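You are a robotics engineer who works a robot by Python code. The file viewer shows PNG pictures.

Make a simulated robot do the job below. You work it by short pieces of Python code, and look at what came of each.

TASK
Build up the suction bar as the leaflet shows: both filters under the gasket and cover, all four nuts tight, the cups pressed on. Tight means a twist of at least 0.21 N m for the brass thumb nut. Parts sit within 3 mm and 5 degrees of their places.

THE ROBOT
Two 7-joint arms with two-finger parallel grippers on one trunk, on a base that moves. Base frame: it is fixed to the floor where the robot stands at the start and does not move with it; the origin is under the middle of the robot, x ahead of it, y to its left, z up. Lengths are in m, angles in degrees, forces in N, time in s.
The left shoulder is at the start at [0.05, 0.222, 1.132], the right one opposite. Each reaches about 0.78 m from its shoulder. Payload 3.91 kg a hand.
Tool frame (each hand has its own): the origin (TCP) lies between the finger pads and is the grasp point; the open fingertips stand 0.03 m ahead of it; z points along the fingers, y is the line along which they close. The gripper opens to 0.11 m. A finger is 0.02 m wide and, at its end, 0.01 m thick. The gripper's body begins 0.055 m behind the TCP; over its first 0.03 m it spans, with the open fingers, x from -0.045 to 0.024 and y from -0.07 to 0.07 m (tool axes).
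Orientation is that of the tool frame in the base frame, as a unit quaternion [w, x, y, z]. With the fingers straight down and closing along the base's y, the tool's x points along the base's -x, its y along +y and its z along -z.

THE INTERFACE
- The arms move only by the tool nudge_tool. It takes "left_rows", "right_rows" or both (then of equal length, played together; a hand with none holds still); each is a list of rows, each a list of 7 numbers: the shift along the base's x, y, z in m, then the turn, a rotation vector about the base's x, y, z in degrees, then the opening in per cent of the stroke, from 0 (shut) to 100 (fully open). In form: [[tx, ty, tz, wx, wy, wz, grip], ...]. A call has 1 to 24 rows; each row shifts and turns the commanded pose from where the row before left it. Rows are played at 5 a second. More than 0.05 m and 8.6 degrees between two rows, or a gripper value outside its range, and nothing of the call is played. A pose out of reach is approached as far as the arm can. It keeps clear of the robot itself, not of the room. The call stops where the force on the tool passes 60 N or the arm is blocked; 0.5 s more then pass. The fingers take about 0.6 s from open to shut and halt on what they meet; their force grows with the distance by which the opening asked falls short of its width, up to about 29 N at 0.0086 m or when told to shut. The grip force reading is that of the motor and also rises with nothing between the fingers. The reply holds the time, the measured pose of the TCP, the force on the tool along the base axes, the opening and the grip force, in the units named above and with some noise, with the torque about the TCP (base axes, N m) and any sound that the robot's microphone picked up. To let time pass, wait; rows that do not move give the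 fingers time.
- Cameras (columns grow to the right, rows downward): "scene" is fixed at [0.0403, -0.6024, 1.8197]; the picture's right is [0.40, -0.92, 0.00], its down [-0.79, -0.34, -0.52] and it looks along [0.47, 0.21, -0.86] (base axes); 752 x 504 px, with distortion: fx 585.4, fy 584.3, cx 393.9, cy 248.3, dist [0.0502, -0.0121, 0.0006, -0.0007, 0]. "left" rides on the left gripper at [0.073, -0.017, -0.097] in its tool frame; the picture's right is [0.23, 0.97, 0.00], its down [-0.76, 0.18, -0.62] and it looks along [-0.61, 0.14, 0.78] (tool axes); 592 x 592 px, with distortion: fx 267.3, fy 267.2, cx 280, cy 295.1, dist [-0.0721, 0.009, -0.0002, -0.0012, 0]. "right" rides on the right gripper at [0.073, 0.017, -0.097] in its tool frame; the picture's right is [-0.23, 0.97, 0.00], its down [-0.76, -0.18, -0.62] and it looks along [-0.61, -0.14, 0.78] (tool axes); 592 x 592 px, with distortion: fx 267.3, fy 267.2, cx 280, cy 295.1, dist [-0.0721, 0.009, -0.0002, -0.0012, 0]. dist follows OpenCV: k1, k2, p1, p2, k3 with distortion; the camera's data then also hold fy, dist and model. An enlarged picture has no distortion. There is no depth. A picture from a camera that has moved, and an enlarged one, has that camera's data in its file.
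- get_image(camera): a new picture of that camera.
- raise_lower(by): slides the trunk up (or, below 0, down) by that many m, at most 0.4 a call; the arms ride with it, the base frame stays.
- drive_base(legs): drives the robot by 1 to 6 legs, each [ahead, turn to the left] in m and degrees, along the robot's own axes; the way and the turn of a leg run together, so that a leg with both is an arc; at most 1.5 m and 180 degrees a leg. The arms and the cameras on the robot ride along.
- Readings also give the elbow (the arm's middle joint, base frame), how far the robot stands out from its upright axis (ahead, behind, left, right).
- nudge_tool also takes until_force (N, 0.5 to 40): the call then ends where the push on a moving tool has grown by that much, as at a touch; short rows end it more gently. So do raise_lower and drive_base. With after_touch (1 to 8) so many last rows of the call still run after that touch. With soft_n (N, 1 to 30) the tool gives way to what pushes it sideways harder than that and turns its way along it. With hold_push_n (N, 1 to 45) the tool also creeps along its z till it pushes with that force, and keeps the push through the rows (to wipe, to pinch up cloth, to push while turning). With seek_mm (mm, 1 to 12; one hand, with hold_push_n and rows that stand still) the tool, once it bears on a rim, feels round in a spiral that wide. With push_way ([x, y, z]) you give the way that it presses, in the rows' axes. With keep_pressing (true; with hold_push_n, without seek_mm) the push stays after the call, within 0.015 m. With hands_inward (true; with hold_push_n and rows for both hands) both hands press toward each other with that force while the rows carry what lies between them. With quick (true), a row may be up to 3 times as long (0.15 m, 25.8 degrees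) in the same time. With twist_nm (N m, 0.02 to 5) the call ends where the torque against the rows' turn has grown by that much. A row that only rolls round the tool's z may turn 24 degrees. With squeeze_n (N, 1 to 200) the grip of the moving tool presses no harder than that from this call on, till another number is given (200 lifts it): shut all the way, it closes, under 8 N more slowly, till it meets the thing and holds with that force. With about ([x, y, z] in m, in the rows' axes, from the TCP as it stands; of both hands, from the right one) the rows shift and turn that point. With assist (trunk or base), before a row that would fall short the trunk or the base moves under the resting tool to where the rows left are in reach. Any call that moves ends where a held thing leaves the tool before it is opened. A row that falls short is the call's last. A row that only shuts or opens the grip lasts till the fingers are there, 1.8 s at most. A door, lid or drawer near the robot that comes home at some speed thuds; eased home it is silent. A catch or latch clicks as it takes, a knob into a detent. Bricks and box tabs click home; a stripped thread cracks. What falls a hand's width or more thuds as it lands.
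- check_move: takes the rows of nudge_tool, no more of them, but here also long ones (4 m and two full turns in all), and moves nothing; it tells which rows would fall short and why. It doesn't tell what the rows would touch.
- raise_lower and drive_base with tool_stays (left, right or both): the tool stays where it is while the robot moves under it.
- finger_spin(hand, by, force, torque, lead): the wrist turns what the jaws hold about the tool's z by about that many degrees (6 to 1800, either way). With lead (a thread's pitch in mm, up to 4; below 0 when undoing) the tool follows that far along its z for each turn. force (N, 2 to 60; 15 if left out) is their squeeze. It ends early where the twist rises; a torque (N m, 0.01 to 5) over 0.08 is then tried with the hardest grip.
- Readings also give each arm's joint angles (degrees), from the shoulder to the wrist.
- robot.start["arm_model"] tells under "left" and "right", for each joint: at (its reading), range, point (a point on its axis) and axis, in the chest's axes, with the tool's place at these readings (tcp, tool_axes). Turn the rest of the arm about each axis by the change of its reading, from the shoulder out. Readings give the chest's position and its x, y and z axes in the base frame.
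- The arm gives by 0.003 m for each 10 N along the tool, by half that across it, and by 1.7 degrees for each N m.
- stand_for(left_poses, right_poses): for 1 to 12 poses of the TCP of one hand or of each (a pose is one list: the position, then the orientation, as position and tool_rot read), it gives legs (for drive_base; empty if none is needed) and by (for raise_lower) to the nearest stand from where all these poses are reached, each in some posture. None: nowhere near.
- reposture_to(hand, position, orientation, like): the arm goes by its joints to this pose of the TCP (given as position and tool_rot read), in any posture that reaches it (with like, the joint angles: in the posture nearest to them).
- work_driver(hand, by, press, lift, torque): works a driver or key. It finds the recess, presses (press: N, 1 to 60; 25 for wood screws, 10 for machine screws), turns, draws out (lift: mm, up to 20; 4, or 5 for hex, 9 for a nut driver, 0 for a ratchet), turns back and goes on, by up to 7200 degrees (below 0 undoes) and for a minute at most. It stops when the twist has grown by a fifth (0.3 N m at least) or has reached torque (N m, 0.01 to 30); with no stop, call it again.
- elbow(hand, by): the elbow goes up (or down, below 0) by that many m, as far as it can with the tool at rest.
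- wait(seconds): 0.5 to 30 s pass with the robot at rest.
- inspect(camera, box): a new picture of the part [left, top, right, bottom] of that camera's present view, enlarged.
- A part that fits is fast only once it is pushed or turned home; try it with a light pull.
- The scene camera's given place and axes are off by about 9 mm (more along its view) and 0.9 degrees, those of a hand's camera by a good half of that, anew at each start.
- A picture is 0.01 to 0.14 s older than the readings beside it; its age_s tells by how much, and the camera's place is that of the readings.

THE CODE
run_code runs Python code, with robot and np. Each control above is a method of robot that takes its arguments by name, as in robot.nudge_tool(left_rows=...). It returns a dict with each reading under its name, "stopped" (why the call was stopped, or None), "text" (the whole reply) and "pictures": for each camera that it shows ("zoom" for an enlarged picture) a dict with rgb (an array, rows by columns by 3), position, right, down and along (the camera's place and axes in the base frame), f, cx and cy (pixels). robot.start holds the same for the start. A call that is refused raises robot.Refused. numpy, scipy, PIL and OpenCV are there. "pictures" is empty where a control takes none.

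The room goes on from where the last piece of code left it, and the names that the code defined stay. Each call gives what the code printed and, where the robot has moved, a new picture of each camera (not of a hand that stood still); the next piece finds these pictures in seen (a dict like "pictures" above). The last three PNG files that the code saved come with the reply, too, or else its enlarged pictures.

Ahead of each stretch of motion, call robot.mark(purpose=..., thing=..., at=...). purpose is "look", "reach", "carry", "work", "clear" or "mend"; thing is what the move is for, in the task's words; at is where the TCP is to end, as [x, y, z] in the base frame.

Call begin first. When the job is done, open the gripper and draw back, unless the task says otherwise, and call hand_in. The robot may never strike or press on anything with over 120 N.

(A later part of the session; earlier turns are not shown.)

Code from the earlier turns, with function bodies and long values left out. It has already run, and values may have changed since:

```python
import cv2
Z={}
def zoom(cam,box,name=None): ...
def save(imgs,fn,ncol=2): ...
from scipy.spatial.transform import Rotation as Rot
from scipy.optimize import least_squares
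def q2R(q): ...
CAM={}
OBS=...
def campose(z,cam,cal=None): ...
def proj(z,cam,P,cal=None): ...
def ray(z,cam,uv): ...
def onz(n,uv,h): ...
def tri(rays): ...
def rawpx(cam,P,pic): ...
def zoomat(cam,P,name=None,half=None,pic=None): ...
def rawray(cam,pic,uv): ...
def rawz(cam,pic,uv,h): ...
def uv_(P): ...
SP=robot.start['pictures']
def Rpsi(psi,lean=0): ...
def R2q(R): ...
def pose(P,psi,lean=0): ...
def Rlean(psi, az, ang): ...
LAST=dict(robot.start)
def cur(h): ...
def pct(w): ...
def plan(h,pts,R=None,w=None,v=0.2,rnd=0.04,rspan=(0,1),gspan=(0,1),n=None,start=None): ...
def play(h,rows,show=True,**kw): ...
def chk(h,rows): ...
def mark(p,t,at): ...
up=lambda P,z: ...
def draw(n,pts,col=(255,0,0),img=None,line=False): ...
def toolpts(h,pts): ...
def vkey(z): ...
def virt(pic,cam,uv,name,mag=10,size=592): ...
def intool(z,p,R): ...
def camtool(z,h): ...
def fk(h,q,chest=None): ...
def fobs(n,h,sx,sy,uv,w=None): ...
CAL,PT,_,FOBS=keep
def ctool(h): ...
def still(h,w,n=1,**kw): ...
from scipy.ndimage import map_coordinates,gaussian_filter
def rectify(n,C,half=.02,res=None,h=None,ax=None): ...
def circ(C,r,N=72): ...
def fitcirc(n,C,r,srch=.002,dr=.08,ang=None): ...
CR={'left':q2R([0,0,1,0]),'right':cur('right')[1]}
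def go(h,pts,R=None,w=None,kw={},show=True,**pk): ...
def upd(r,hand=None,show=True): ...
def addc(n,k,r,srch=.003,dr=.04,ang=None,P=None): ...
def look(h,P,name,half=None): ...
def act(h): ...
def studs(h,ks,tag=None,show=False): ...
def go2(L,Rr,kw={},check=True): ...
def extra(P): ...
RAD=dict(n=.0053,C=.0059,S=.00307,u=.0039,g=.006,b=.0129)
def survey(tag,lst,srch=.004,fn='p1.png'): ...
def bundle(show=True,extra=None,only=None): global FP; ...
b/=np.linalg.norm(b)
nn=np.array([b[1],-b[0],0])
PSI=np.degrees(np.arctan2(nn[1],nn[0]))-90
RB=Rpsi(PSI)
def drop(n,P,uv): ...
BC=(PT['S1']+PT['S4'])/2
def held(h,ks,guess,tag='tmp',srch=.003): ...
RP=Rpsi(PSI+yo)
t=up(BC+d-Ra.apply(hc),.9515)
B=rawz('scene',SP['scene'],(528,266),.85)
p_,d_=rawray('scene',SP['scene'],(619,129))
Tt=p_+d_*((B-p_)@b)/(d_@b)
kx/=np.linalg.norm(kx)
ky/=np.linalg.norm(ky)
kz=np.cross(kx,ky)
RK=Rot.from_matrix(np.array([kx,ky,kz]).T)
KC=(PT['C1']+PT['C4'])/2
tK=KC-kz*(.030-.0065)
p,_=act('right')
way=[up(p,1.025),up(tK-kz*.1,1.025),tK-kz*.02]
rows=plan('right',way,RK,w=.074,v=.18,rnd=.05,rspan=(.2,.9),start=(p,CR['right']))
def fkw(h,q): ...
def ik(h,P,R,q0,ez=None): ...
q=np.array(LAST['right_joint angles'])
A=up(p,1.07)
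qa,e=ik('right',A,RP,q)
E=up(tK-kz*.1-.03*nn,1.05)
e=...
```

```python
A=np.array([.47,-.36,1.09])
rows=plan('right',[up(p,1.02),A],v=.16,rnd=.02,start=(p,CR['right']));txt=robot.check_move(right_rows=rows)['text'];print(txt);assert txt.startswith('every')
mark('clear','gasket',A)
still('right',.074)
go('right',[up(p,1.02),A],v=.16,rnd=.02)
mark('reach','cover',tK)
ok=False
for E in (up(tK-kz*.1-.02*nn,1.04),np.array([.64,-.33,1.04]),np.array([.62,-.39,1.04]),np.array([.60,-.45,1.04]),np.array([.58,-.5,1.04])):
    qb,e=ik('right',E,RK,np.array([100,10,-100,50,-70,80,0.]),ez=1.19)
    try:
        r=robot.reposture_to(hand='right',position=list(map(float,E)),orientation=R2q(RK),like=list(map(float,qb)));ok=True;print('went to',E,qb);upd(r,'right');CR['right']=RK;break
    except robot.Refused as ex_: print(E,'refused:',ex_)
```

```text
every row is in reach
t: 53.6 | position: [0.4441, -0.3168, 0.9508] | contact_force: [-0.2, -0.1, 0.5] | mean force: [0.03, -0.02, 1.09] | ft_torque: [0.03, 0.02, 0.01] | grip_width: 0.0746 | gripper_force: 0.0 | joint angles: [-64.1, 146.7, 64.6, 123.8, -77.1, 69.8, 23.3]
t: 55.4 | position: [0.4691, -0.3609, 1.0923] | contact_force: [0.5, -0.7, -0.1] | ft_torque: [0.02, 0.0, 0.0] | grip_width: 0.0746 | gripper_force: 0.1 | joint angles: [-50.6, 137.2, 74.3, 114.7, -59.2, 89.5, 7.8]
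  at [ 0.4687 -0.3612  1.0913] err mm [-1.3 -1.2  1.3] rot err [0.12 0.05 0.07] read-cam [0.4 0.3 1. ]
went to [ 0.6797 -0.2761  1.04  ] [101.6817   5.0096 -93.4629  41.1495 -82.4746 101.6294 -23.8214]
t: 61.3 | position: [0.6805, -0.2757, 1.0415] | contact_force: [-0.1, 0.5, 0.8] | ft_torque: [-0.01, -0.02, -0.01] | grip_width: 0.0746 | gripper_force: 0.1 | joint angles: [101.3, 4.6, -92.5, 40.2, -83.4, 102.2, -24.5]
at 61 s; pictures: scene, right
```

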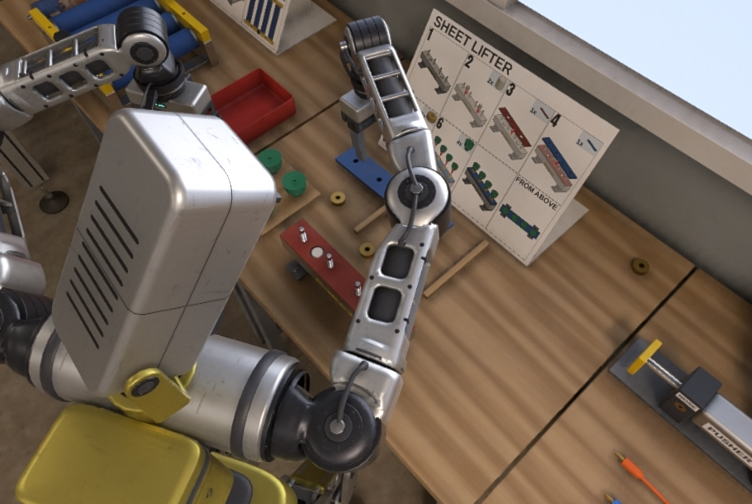

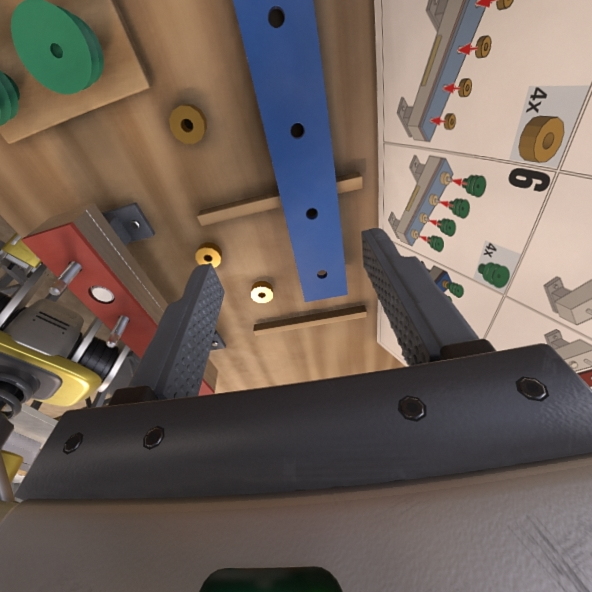

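```python
survey('p',dict(right=('C1','C2','C3','C4','nA','nC','uFR','S1')),.003)
s=bundle(extra=extra,only=('C1','C4','S1','S4','uFR'))
kx=PT['C1']-PT['C4'];kx/=np.linalg.norm(kx);ky=np.cross([0,0,-1],kx);ky/=np.linalg.norm(ky);kz=np.cross(kx,ky)
RK=Rot.from_matrix(np.array([kx,ky,kz]).T);KC=(PT['C1']+PT['C4'])/2;print(uv_(KC),(RK*RB.inv()).as_rotvec(degrees=True))
tK=KC-kz*(.030-.0063);p,_=act('right')
rows=plan('right',[tK-kz*.07,tK],RK,w=.074,v=.14,rnd=.04,start=(p,CR['right']));chk('right',rows)
seq=[(tK,None),(up(tK,1.03),None),(up(BC,1.03),RB),(up(BC,.956),None)];rr=[];R_=CR['right']
for q,a in seq:
    rr.append([*map(float,q-p),*([0,0,0] if a is None else map(float,(a*R_.inv()).as_rotvec(degrees=True))),50]);p=q
chk('right',rr)
```

```text
pr_C1 C1 [ 0.739  -0.1911  0.861 ] d 12.10 [ 0.6 -0.5  0. ]
pr_C2 C2 [ 0.709  -0.2602  0.8674] d 12.31 [ 0.3 -0.9  0. ]
pr_C3 C3 [ 0.6792 -0.329   0.8738] d 12.50 [ 0.1 -1.1  0. ]
pr_C4 C4 [ 0.6493 -0.3979  0.8802] d 12.57 [-0.1 -1.4  0. ]
pr_nA nA [ 0.6363 -0.2004  0.8621] d 10.66 [-0.  -0.3  0. ]
pr_nC nC [ 0.5615 -0.3934  0.8621] d 10.62 [-0.5 -1.1  0. ]
pr_uFR uFR [ 0.6145 -0.117   0.8961] d 7.97 [-0.1  0.1  0. ]
pr_S1 S1 [ 0.4859 -0.2131  0.9621] d 6.22 [-1.6 -0.3  0. ]
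rms 0.39 [(39, 1.8), (('barR', 'F1'), 1.8), (25, -1.8), (('r3', 'kFL'), -1.4)] finger [ 9.7154  0.8224 29.7935]
scene [-8.9 -0.3 -3.9] [ 0.44 -0.33 -0.31] sd [1.2 1.5 1.2] [0.08 0.07 0.05]
left [-1.4 -3.1  1.4] [-0.08  0.12 -0.12] sd [0.3 0.5 0.7] [0.1  0.08 0.07]
right [-3.9 -3.6  8.8] [ 0.22 -0.15  0.26] sd [0.2 0.4 0.7] [0.05 0.06 0.06]
S1 [ 0.4876 -0.2128  0.9622] [0.3 0.3 0.8]
S4 [ 0.3999 -0.42    0.9622] [0.3 0.3 0.8]
uFR [ 0.6147 -0.1172  0.8962] [0.4 0.4 0.9]
C1 [ 0.7386 -0.1908  0.8612] [0.5 0.5 1. ]
C4 [ 0.6494 -0.3965  0.8803] [0.4 0.4 0.9]
[ 0.7536 -0.0003  0.8707] [-4.4738  1.915  -0.5218]
8 every row is in reach
4 every row is in reach
at 61 s; pictures: scene, p1.png
```

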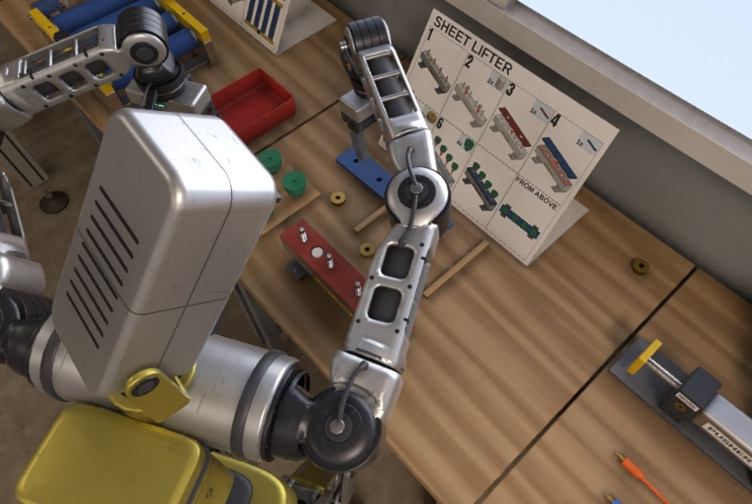

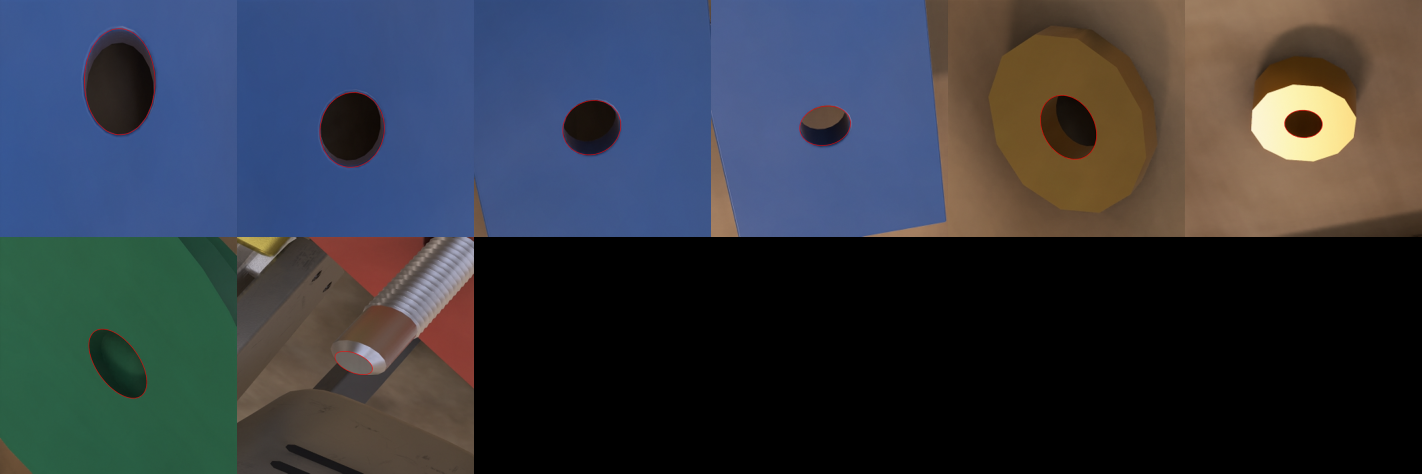

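```python
mark('reach','cover',tK)
go('right',[tK-kz*.07,tK],RK,w=.074,v=.14,rnd=.04)
RAD['C']=.0061
HK,ims=held('right',('C2','C3'),PT);save(ims,'p1.png')
```

```text
t: 63.3 | position: [0.6948, -0.2915, 0.8942] | contact_force: [0.1, 1.0, -0.2] | ft_torque: [0.03, 0.02, -0.01] | grip_width: 0.0746 | gripper_force: 0.0 | joint angles: [87.3, 5.7, -96.6, 38.9, -88.4, 88.1, -26.8]
  at [ 0.6948 -0.2914  0.894 ] err mm [-0.1  0.4 -0.3] rot err [-0.02  0.33  0.32] read-cam [ 0.  -0.1  0.2]
   C2 [37.01  0.78 23.34] d 12.38
   C3 [-37.5    0.61  23.49] d 12.71
at 63 s; pictures: scene, right, p1.png
```

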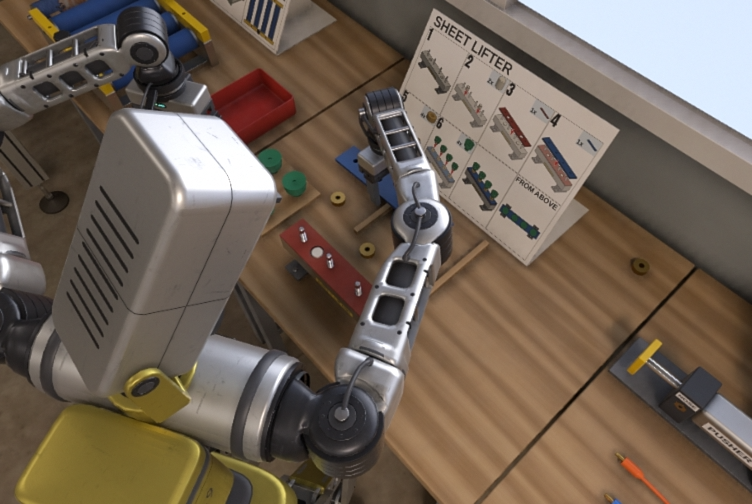

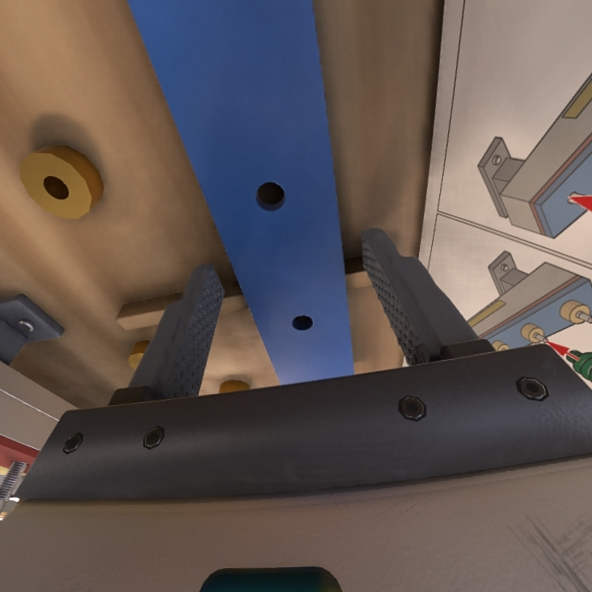

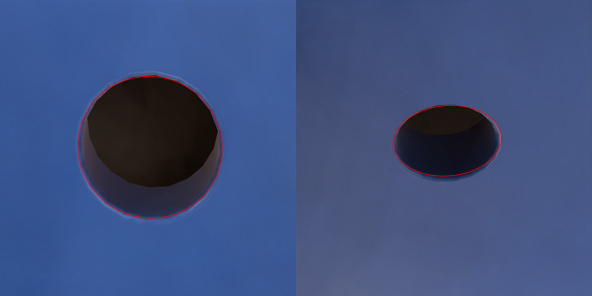

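```python
r=play('right',[[0,0,0,0,0,0,pct(.060)],[0,0,0,0,0,0,pct(.040)]],squeeze_n=29)
assert .050<r['right_grip_width']<.056
HK,ims=held('right',('C2','C3'),PT)
hc=np.mean(list(HK.values()),0);dd=HK['C2']-HK['C3'];print(hc,np.degrees(np.arctan2(dd[1],dd[0])))
t=BC+[0,0,.007+.008]-RP.apply(hc)
p,_=act('right');way=[up(p-.01*nn,1.03),up(t,1.03),t]
rows=plan('right',way,RP,v=.15,rnd=.06,rspan=(.15,.7),start=(p,CR['right']));txt=robot.check_move(right_rows=rows)['text'];print(len(rows),txt);assert txt.startswith('every')
mark('carry','cover',up(t,.957))
go('right',way,RP,v=.15,rnd=.06,rspan=(.15,.7))
p,Ra=act('right')
H2_,ims=held('right',('C2','C3'),{k:p+Ra.apply(v) for k,v in HK.items()},'q_')
for k in ('nB','nC'):
    look('right',PT[k],'q_'+k);C,r2=addc('q_'+k,k,.0053,.003,.02)
look('left',PT['S1'],'tmp2',half=50);look('scene',PT['H2']+[0,0,.05],'tmp',half=45)
save([draw('q_C2',circ(PT['S2'],.00307),line=True),ims[1],Z['tmp2'],Z['tmp']],'p1.png')
```

```text
t: 64.2 | position: [0.6948, -0.2916, 0.8942] | contact_force: [-0.2, -0.2, -0.9] | mean force: [0.21, -0.19, 0.3] | ft_torque: [-0.04, 0.0, -0.01] | grip_width: 0.0537 | gripper_force: 29.8 | joint angles: [87.3, 5.7, -96.6, 38.9, -88.4, 88.1, -26.3]
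   C2 [36.97 -0.05 23.11] d 12.43
   C3 [-37.65   0.45  23.22] d 12.72
[-0.0003  0.0002  0.0232] -0.38510730336804555
17 every row is in reach
t: 68.1 | position: [0.4445, -0.3156, 0.9989] | contact_force: [-0.5, 0.6, -3.1] | ft_torque: [0.01, -0.02, 0.01] | grip_width: 0.0537 | gripper_force: 28.5 | joint angles: [100.7, 37.3, -88.9, 122.4, -78.7, 91.8, 25.0]
  at [ 0.4441 -0.3153  0.9994] err mm [ 0.5  0.7 -0.9] rot err [-0.    0.05  0.09] read-cam [ 0.4 -0.3 -0.5]
   C2 [37.04 -0.03 23.11] d 12.12
   C3 [-37.87   0.41  23.22] d 12.34
q_nB nB [ 0.5495 -0.3068  0.8623] d 10.50 [0.1 0.7 0. ]
q_nC nC [ 0.5619 -0.3913  0.8622] d 10.53 [-0.1  1.   0. ]
at 68 s; pictures: scene, right, p1.png
```

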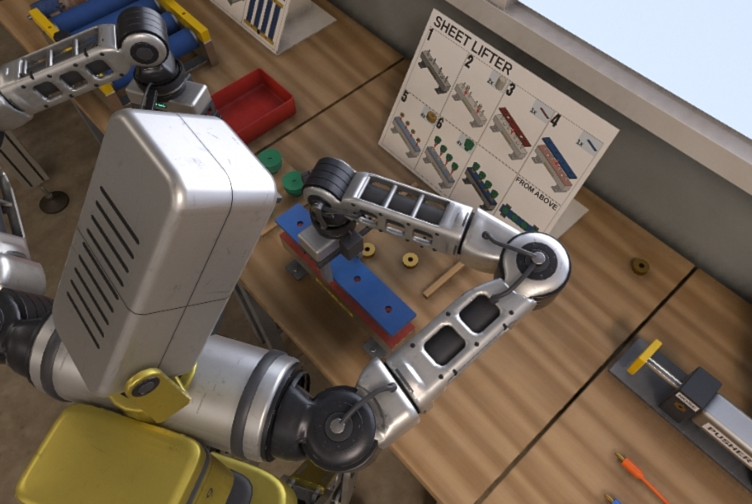

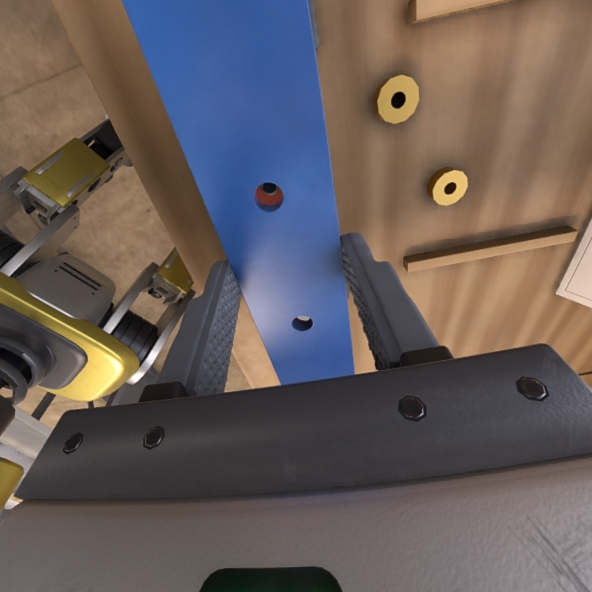

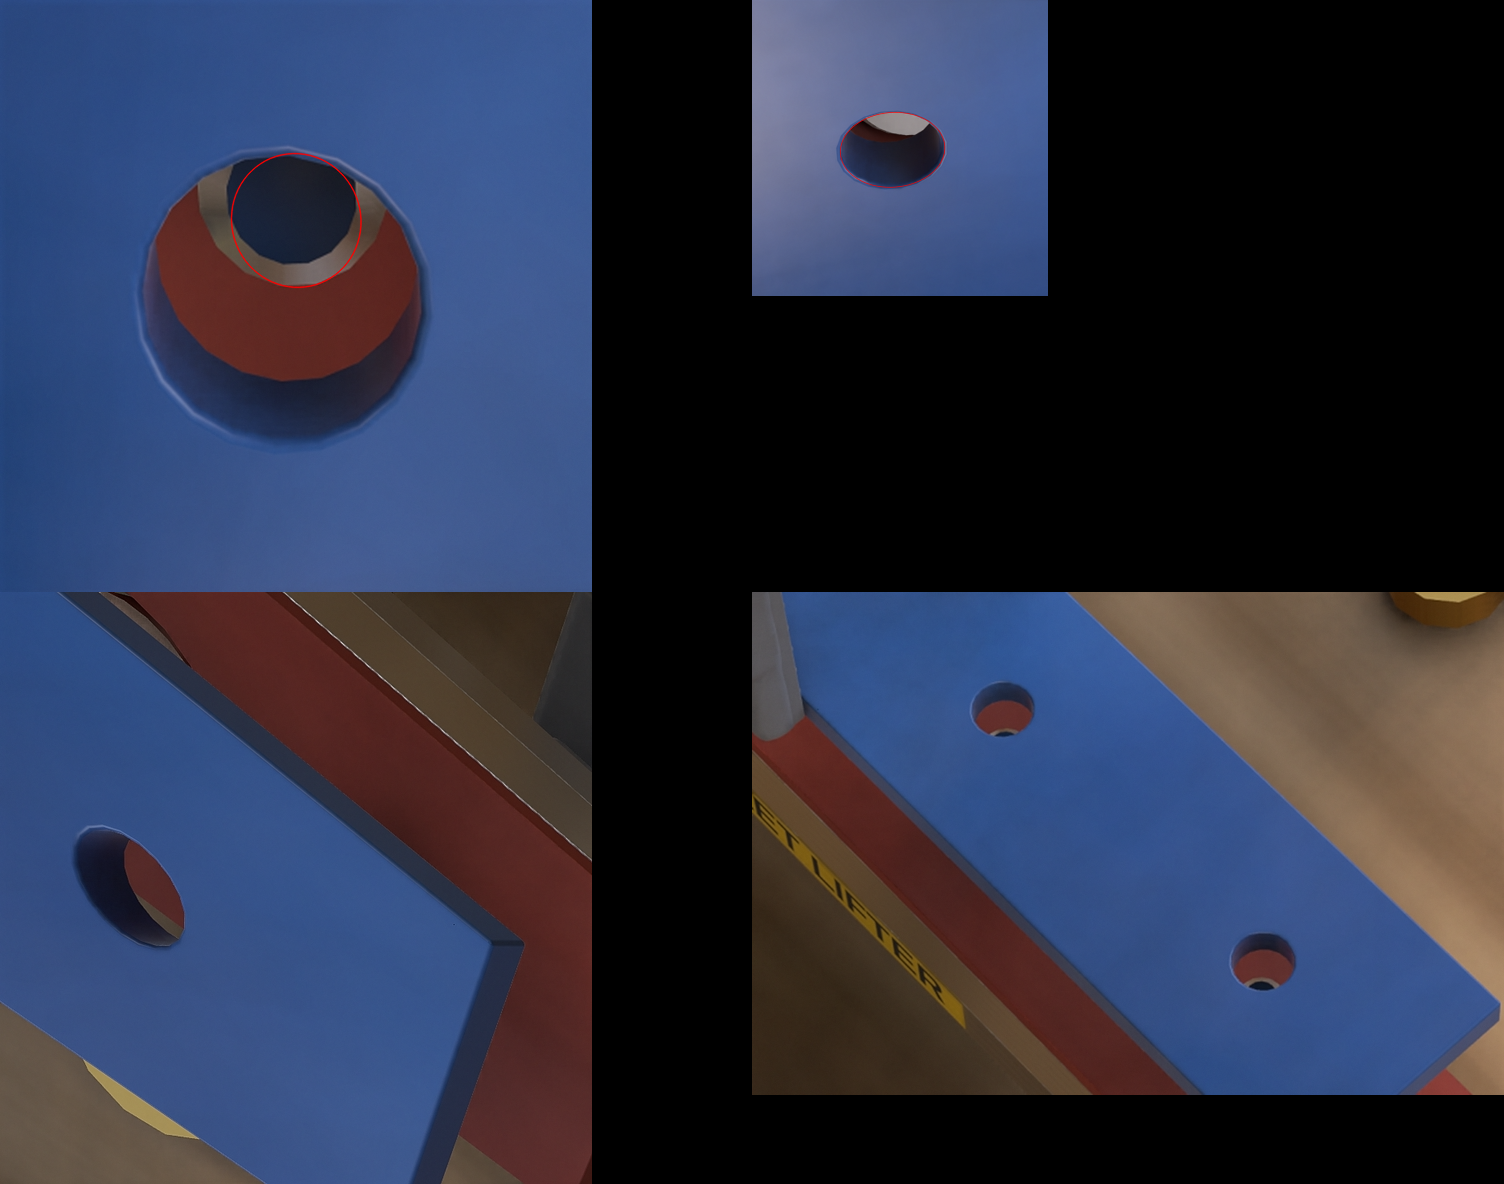

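```python
C,r2=fitcirc('q_C2',PT['S2'],.00307,.002,.02);d=(C-PT['S2']+np.array([0,.00085,0]))/2;print(C-PT['S2'])
BC=(PT['S1']+PT['S4'])/2;hc=np.mean(list(H2_.values()),0);dd=H2_['C2']-H2_['C3'];ex=dd/np.linalg.norm(dd)
errs=[(PT[k]+d-(p+Ra.apply(hc+ex*x)))*1e3 for k,x in (('S1',.1125),('S2',.0375),('S3',-.0375),('S4',-.1125))];print(np.array(errs))
assert np.abs(np.array(errs)[:,:2]).max()<1.5
t=up(BC+d-Ra.apply(hc),.9565)
mark('carry','cover',t)
r=go('right',[up(t,.995),t],v=.03,rnd=.002,kw=dict(until_force=6))
look('scene',PT['H2'],'tmp',half=45);look('left',PT['S1']-[0,0,.03],'tmp2',half=60);save([Z['tmp'],Z['tmp2']],'p1.png')
```

```text
[0.0005 0.001  0.    ]
[[  0.2155   0.1001 -14.1088]
 [ -0.0558   0.2112 -14.0922]
 [ -0.2963   0.3207 -13.9335]
 [ -0.542    0.4546 -13.8918]]
t: 71.1 | position: [0.4451, -0.316, 0.9585] | contact_force: [-0.6, -0.3, -2.1] | ft_torque: [-0.08, 0.05, 0.0] | grip_width: 0.0537 | gripper_force: 29.1 | joint angles: [96.6, 37.3, -93.2, 123.4, -85.1, 87.8, 25.6] | stopped in row 10 (right hand): the force on the tool changed by as much as was asked; the commanded pose now lies on the row's line, as far along as the tool got
STOPPED stopped in row 10 (right hand): the force on the tool changed by as much as was asked; the commanded pose now lies on the row's line, as far along as the tool got
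  at [ 0.4444 -0.3162  0.9581] err mm [ 0.4 -1.2  1.6] rot err [-0.05  0.05  0.22] read-cam [0.7 0.2 0.4]
at 71 s; pictures: scene, right, p1.png
```

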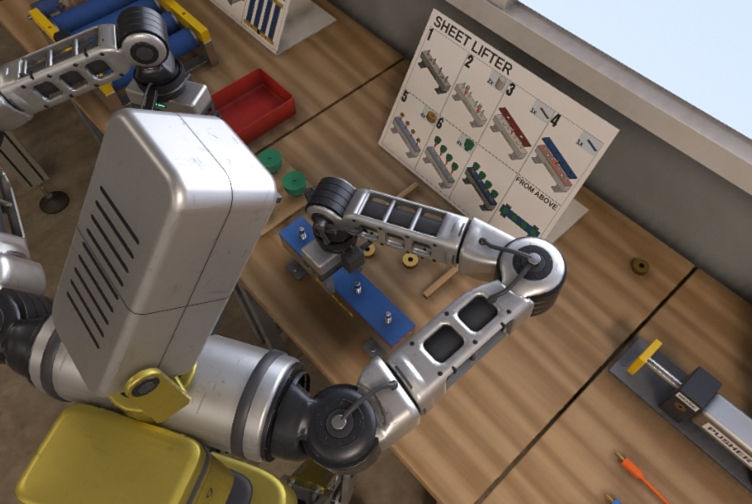

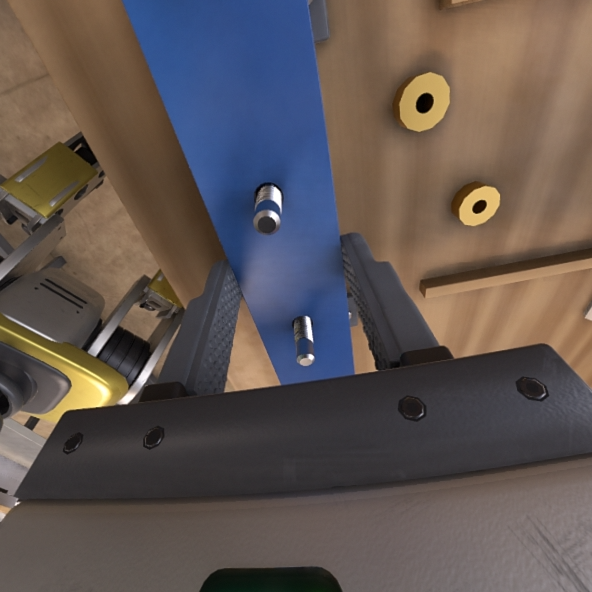

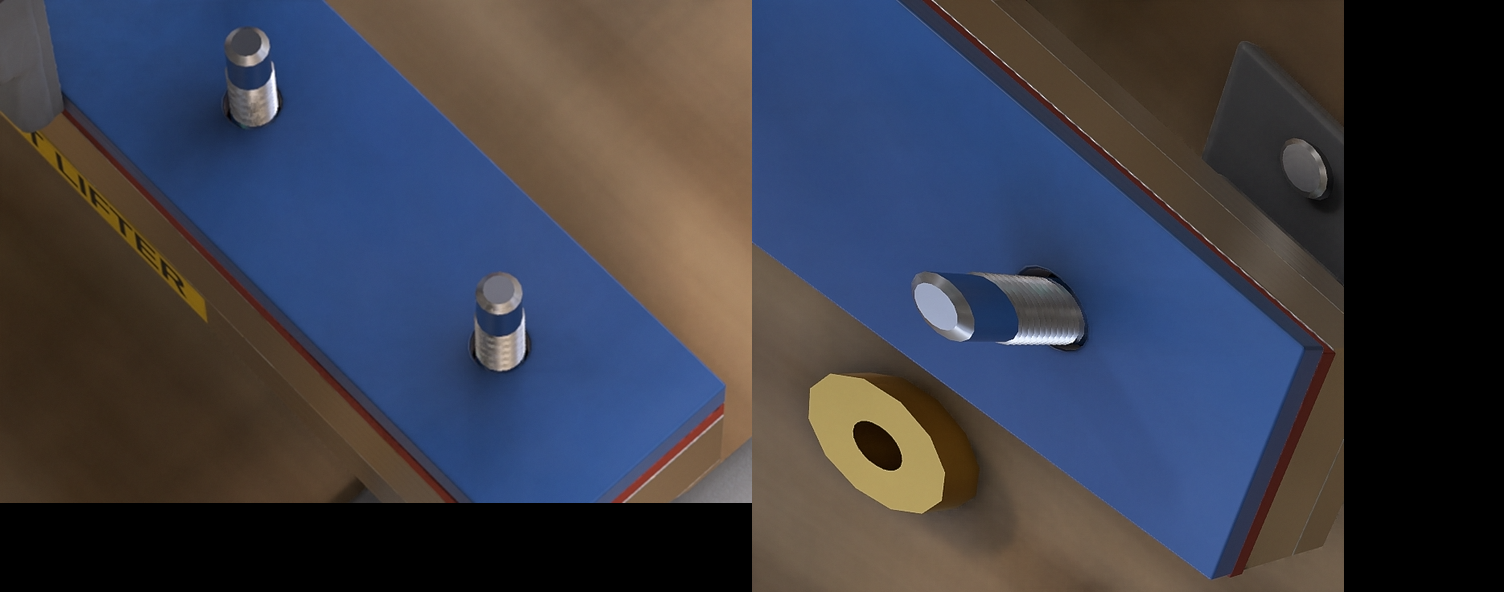

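```python
def nutang(n,C):
    "direction (deg, mod 30) of a flat's normal"
    im=gaussian_filter(Z[n]['rgb'].astype(float),(1,1,0));e=2*np.linalg.norm(C-Z[n]['position'])/Z[n]['f'];best=(0,)
    def samp(P):
        uv=proj(Z[n],CAM[n],P);return np.stack([map_coordinates(im[...,k],[uv[...,1],uv[...,0]],order=1,mode='nearest') for k in range(3)],-1)
    for a in np.arange(0,30,1.):
        th=np.radians(a+30*np.arange(12));U=np.stack([np.cos(th),np.sin(th),0*th],1);V=np.stack([-np.sin(th),np.cos(th),0*th],1)
        for r in np.arange(.0140,.0152,.0001):
            P=C+U[:,None]*r+V[:,None]*np.linspace(-.0034,.0034,7)[None,:,None]
            sc=np.linalg.norm(samp(P+e*U[:,None])-samp(P-e*U[:,None]),axis=-1).mean()
            if sc>best[0]: best=(sc,a,r)
    return best[1:]
NA={}
for k,ns in (('nA',('pr_nA','ml_nA')),('nB',('q_nB','o_nB')),('nC',('q_nC','o_nC')),('nD',('mr_nD','nut4'))):
    o=[nutang(n,onz(n,OBS[n][k],PT[k][2])) for n in ns];print(k,o);NA[k]=o[0][0]
def near(a,ref,m=30): return ref+(a-ref+m/2)%m-m/2
def chkseq(h,seq):
    p=act(h)[0];R_=CR[h];rr=[]
    for q,a in seq:
        rr.append([*map(float,q-p),*([0,0,0] if a is None else map(float,(a*R_.inv()).as_rotvec(degrees=True))),30]);p=q;R_=R_ if a is None else a
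    chk(h,rr)
seq=[(up(BC,1.02),None)]
for k,s_ in (('nB','S2'),('nC','S4'),('nA','S1')): seq+=[(up(PT[k],1.02),Rpsi(near(NA[k],PSI))),(up(PT[k],.881),None),(up(PT[k],1.02),None),(up(PT[s_],1.02),None),(up(PT[s_],.966),None),(up(PT[s_],1.02),None)];print(k,near(NA[k],PSI))
chkseq('right',seq)
# thread start below the stud's tip
for n,uv in (('i_S2',(274,91)),):
    pp,_=campose(Z[n],'right');u=pp-PT['S2'];u[2]=0;u/=np.linalg.norm(u);print('pilot length',drop(n,PT['S2']+u*.0046,uv))
```

```text
nA [(np.float64(19.0), np.float64(0.014599999999999997)), (np.float64(19.0), np.float64(0.014499999999999997))]
nB [(np.float64(12.0), np.float64(0.014499999999999997)), (np.float64(12.0), np.float64(0.014599999999999997))]
nC [(np.float64(17.0), np.float64(0.014499999999999997)), (np.float64(17.0), np.float64(0.014599999999999997))]
nD [(np.float64(16.0), np.float64(0.014499999999999997)), (np.float64(16.0), np.float64(0.014499999999999997))]
nB -108.0
nC -103.0
nA -101.0
19 every row is in reach
pilot length 0.010899999999999998
at 71 s; pictures: scene
```

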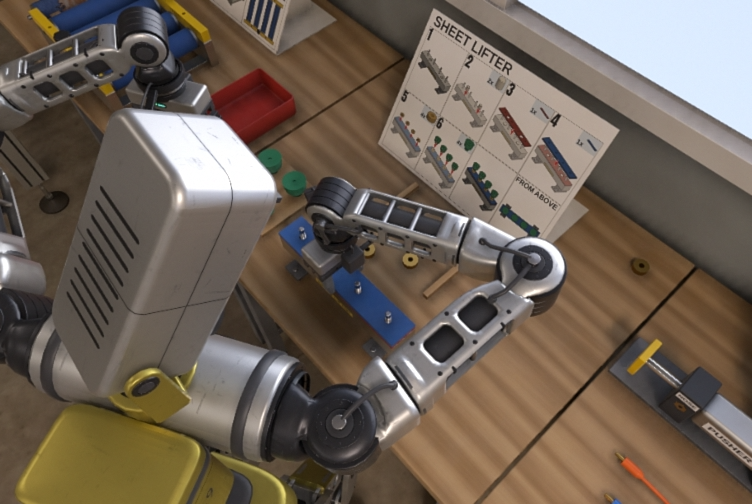

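```python
pc,Rc=camtool(seen['right'],'right')
for px in ((545,344),(65,410)):
    o,d_=rawray('right',seen['right'],px);o=Rc.inv().apply(o-pc);d_=Rc.inv().apply(d_);print('rail corner',o+d_*(.024-o[0])/d_[0])
def reach_nut(k,name,zup=1.015,first=True):
    p,_=act('right');R=Rpsi(near(NA[k],PSI));t=up(PT[k],.900)
    mark('reach',name,up(t,.8825))
    r=go('right',[up(p,zup),up(t,zup),t],R,w=.045,v=.17,rnd=.035,rspan=(.2,.8),gspan=(.25,.6))
    look('right',PT[k],'tmp',half=50);C,r2=fitcirc('tmp',PT[k],.0053,.003,.02);print('nut',C,np.round((C-PT[k])*1e3,1),2e3*r2)
    save([draw('tmp',circ(C,r2),line=True)],'p1.png');return C
p,_=act('right');mark('clear','cover',up(p,1.015))
still('right',.066)
C=reach_nut('nB','first nut')
```

```text
rail corner [ 0.024   0.0536 -0.0569]
rail corner [ 0.024  -0.0534 -0.0564]
t: 71.7 | position: [0.4452, -0.3159, 0.9587] | contact_force: [0.1, 0.6, 1.3] | mean force: [0.3, 0.04, -0.87] | ft_torque: [-0.02, -0.02, 0.0] | grip_width: 0.0656 | gripper_force: 0.0 | joint angles: [96.6, 37.3, -93.2, 123.4, -85.1, 87.8, 25.5]
t: 73.9 | position: [0.5491, -0.3079, 0.8979] | contact_force: [0.8, 0.1, -0.5] | ft_torque: [0.02, -0.01, 0.01] | grip_width: 0.0443 | gripper_force: 0.1 | joint angles: [89.1, 31.5, -96.9, 98.6, -91.8, 83.1, 1.9]
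  at [ 0.5486 -0.3078  0.8972] err mm [-0.8 -0.2 -2.8] rot err [-0.29  0.21  0.19] read-cam [ 0.5 -0.1  0.7]
nut [ 0.5494 -0.3074  0.8623] [-0.   0.2  0. ] 10.546293333333333
at 74 s; pictures: scene, right, p1.png
```

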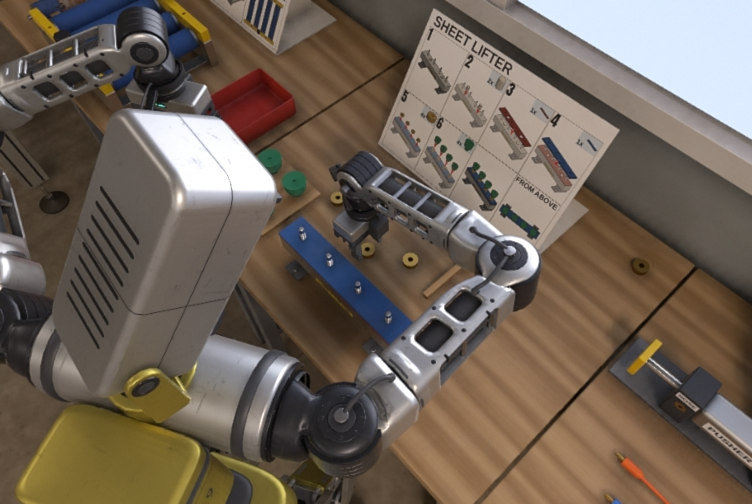

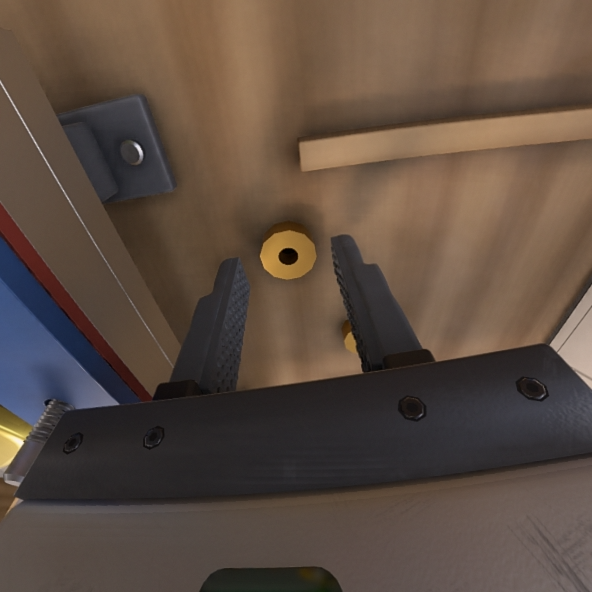

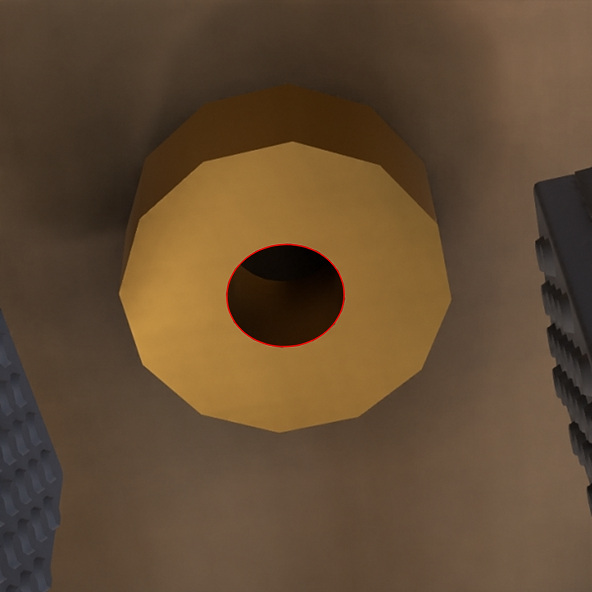

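```python
def grip_nut(C,name):
    p,Ra=act('right');t=up(C-Ra.apply([0,0,.02]),.8817)
    go('right',[t],v=.05,show=False)
    r=play('right',[[0,0,0,0,0,0,pct(.034)],[0,0,0,0,0,0,pct(.020)]],squeeze_n=15)
    look('right',C,'tmp',half=50);C2,r2=fitcirc('tmp',C,.0053,.003,.02);p,Ra=act('right');H=Ra.inv().apply(C2-p);print('held',H*1e3,2e3*r2)
    save([draw('tmp',circ(C2,r2),line=True)],'p0.png')
    assert .026<r['right_grip_width']<.031
    return H
def carry_nut(H,S,name,R=None,others=()):
    p,_=act('right');R=CR['right'] if R is None else R;t=PT[S]+[0,0,.012+.008]-R.apply(H)
    mark('carry',name,t-[0,0,.019])
    go('right',[up(p,1.025),up(t,1.025),t],R,v=.16,rnd=.035,rspan=(.2,.85))
    return aim_nut(H,S,others)
def aim_nut(H,S,others):
    p,Ra=act('right');N=p+Ra.apply(H)
    look('right',N-[0,0,.01],'tmpn',half=50);C2,r2=fitcirc('tmpn',N,.0053,.002,.02);print('held now',Ra.inv().apply(C2-p)*1e3,2e3*r2)
    d,ims=studs('right',others)
    e=PT[S]+d-C2;print('stud - nut',e*1e3)
    save([draw('tmpn',circ(C2,r2),line=True)]+ims,'p1.png',3);return e
H=grip_nut(C,'first nut')
e=carry_nut(H,'S2','first nut',others=('S1','S3'))
```

```text
at [ 0.5494 -0.3067  0.8836] err mm [-0.1  0.5  1.9] rot err [-0.16  0.19  0.13] read-cam [0.7 0.6 0.2]
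t: 76.0 | position: [0.5501, -0.3061, 0.8838] | contact_force: [0.1, 0.1, 0.1] | mean force: [0.27, 0.12, 0.29] | ft_torque: [0.0, -0.03, 0.04] | grip_width: 0.0285 | gripper_force: 13.7 | joint angles: [87.7, 31.1, -97.6, 97.8, -93.1, 81.8, 1.8]
held [-0.7034  0.0926 21.3459] 10.604522666666666
t: 78.4 | position: [0.4592, -0.2811, 1.0046] | contact_force: [0.7, 0.0, -1.0] | ft_torque: [-0.02, -0.02, 0.02] | grip_width: 0.028 | gripper_force: 13.4 | joint angles: [100.9, 29.8, -89.0, 114.9, -78.6, 92.1, 20.0]
  at [ 0.4583 -0.281   1.0044] err mm [-0.2  0.1  0.9] rot err [-0.24  0.18  0.11] read-cam [ 0.9 -0.1  0.2]
held now [-0.7013  0.0991 21.3459] 10.628266666666667
   S1 [ 2.13 -1.54] d 6.19
   S3 [0.7  0.31] d 6.11
stud - nut [  1.649   -0.6599 -20.8748]
at 78 s; pictures: scene, right, p0.png, p1.png
```

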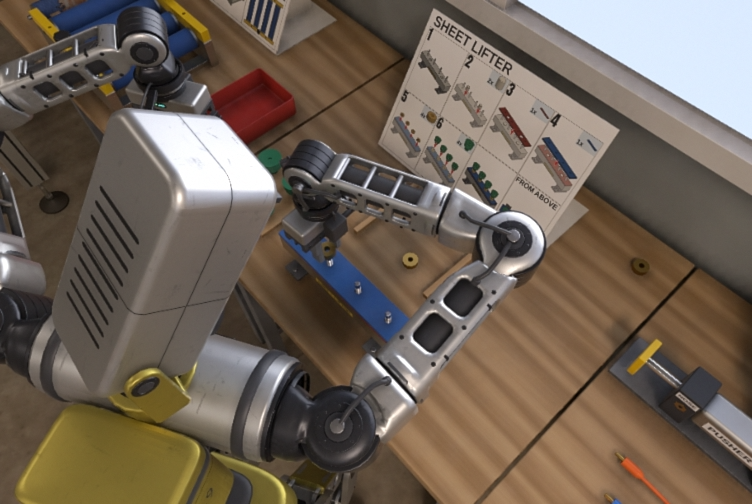

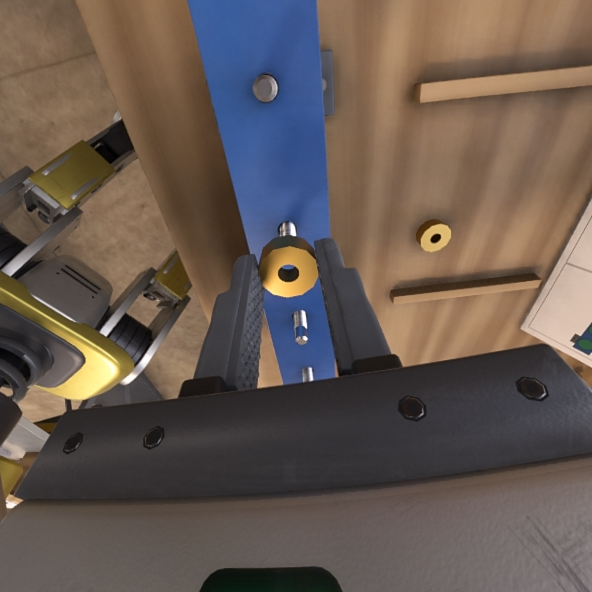

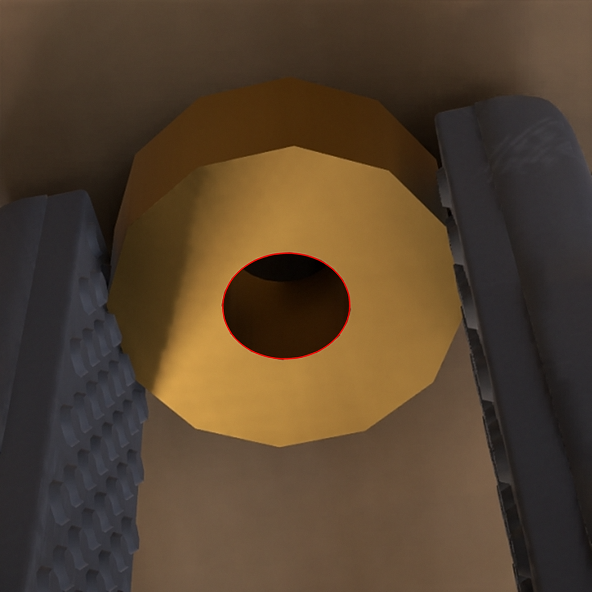

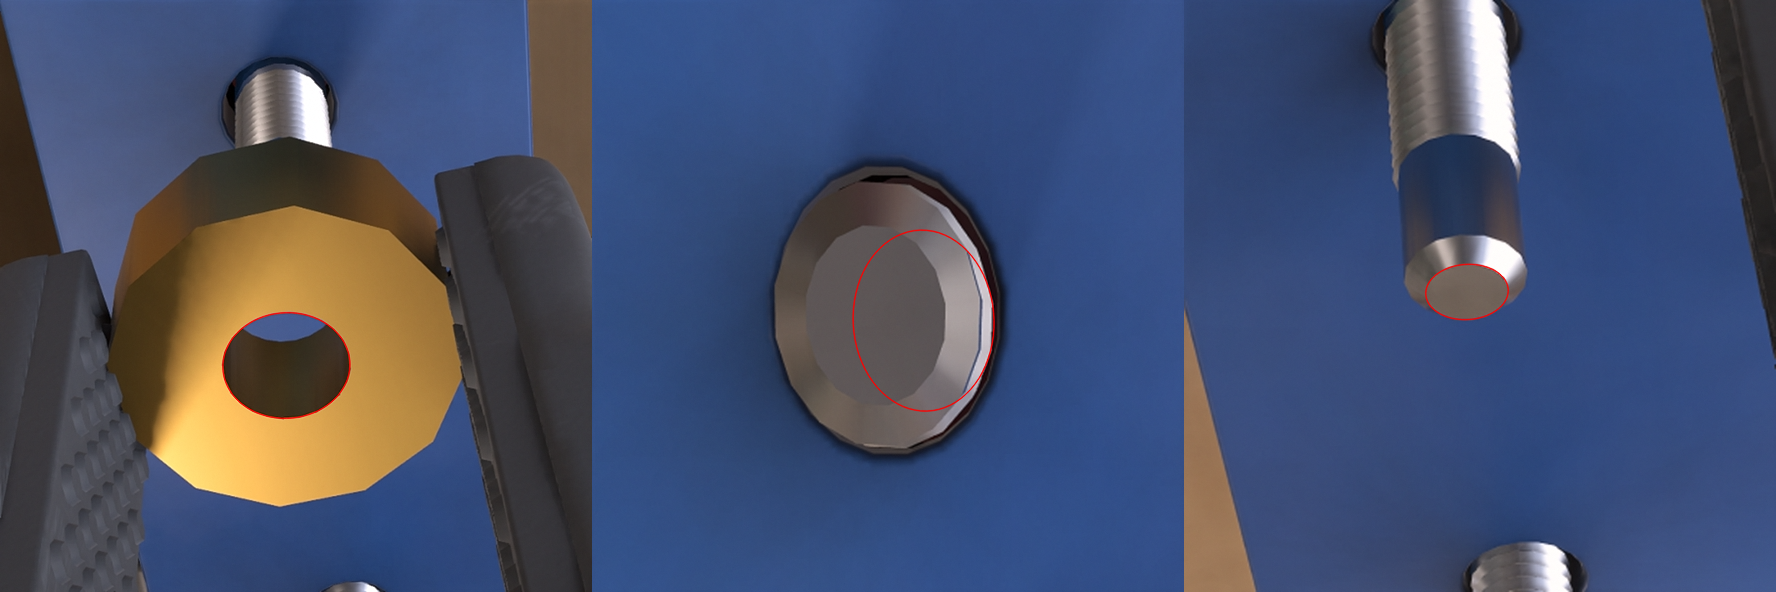

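```python
def fitmulti(n,C,circles,srch=.003):
    im=gaussian_filter(Z[n]['rgb'].astype(float),(1,1,0));C=np.array(C,float)
    t=np.linspace(0,2*np.pi,60,endpoint=False);U=np.stack([np.cos(t),np.sin(t),0*t],1);e0=2.5*np.linalg.norm(C-Z[n]['position'])/Z[n]['f']
    def samp(P):
        uv=proj(Z[n],CAM[n],P);return np.stack([map_coordinates(im[...,k],[uv[...,1],uv[...,0]],order=1,mode='nearest') for k in range(3)],-1)
    for it in range(3):
        g=np.linspace(-srch,srch,41 if it==0 else 11);X,Y=[a.ravel() for a in np.meshgrid(g,g)];Cs=C+np.stack([X,Y,0*X],1);e=max(e0,(g[1]-g[0])*.7);sc=0
        for r,dz in circles:
            Q=(Cs+[0,0,dz])[:,None];sc=sc+np.log1p(np.linalg.norm(samp(Q+(r+e)*U)-samp(Q+(r-e)*U),axis=-1)/3).mean(1)
        C=Cs[np.argmax(sc)];srch=(g[1]-g[0])*1.3
    im=None
    for r,dz in circles: im=draw(n,circ(C+[0,0,dz],r),img=im,line=True)
    return C,im
STUD=[(.00307,0),(.00462,-.002)]
def offset(h,feats,tag='tmp'):
    "3D error of the hand's reported place from known features; returns d with seen = true + d"
    A=np.diag([1/.002**2,1/.002**2,1/.001**2]);bb=np.zeros(3);ims=[]
    for i,(P,circles) in enumerate(feats):
        n=tag+str(i);look(h,P,n,half=30 if circles[0][0]<.008 else 70);C,im=fitmulti(n,P,circles);ims.append(cv2.resize(im,None,fx=.6,fy=.6,interpolation=cv2.INTER_AREA))
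        u=C-campose(Z[n],h)[0];L=np.linalg.norm(u);u/=L;M=(np.eye(3)-np.outer(u,u))/(.0015*L)**2;A=A+M;bb=bb+M@(C-P);print('   feat',np.round((C-P)[:2]*1e3,2))
    d=np.linalg.solve(A,bb);print('   d',np.round(d*1e3,2));return d,ims
FE={k:(PT[k],STUD) for k in('S1','S2','S3','S4')};FE['nC']=(PT['nC'],[(.0053,0)])
def aim_nut(H,S,others):
    p,Ra=act('right');N=p+Ra.apply(H)
    look('right',N-[0,0,.01],'tmpn',half=50);C2,r2=fitcirc('tmpn',N,.0053,.002,.02);print('held now',Ra.inv().apply(C2-p)*1e3,2e3*r2)
    d,ims=offset('right',[FE[k] for k in others])
    e=PT[S]+d-C2;print('stud - nut',e*1e3)
    im=draw('tmpn',circ(C2,r2),line=True);im=draw('tmpn',circ(up(PT[S],.935)+d,.005),img=im,line=True)
    save([cv2.resize(im,None,fx=.6,fy=.6,interpolation=cv2.INTER_AREA)]+ims,'p1.png',4);return e
e=aim_nut(H,'S2',('S1','S3','nC'))
```

```text
held now [-0.7013  0.0991 21.3459] 10.623744
   feat [ 0.47 -0.34]
   feat [0.57 0.05]
   feat [0.25 0.17]
   d [ 0.43 -0.3  -0.36]
stud - nut [  0.6657  -0.35   -21.2369]
at 78 s; pictures: p1.png
```

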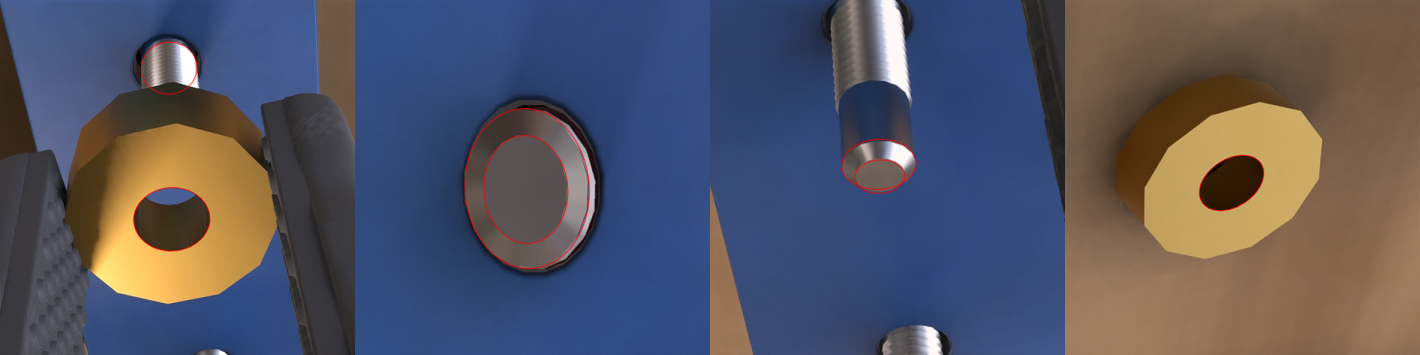

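```python
def seat_nut(e,name,H,f=4):
    p,_=act('right');t=p+e+[0,0,-.002]
    mark('carry',name,t)
    r=go('right',[up(t,p[2]-.005),t],v=.018,rnd=.002,kw=dict(until_force=f))
    p,Ra=act('right');N=p+Ra.apply(H);print('nut top',N,r.get("right joints allow a turn about the tool's z of"))
    look('right',N-[0,0,.008],'tmpn',half=50);look('left',N-[0,0,.012],'tmp2',half=25);look('scene',N,'tmp',half=30)
    save([draw('tmpn',circ(N,.0053),line=True),Z['tmp']],'p1.png');return r
r=seat_nut(e,'first nut',H)
```

```text
t: 80.6 | position: [0.4604, -0.2825, 0.9821] | contact_force: [1.6, 0.4, -1.0] | ft_torque: [0.01, 0.0, -0.03] | grip_width: 0.028 | gripper_force: 13.5 | joint angles: [98.3, 30.1, -91.0, 115.7, -82.0, 90.0, 20.3]
  at [ 0.4598 -0.282   0.9817] err mm [ 0.8 -0.6  0.6] rot err [-0.26  0.12  0.02] read-cam [ 0.6 -0.5  0.4]
nut top [ 0.4596 -0.2827  0.9603] [150.0, -190.0]
at 81 s; pictures: scene, right, p1.png
```

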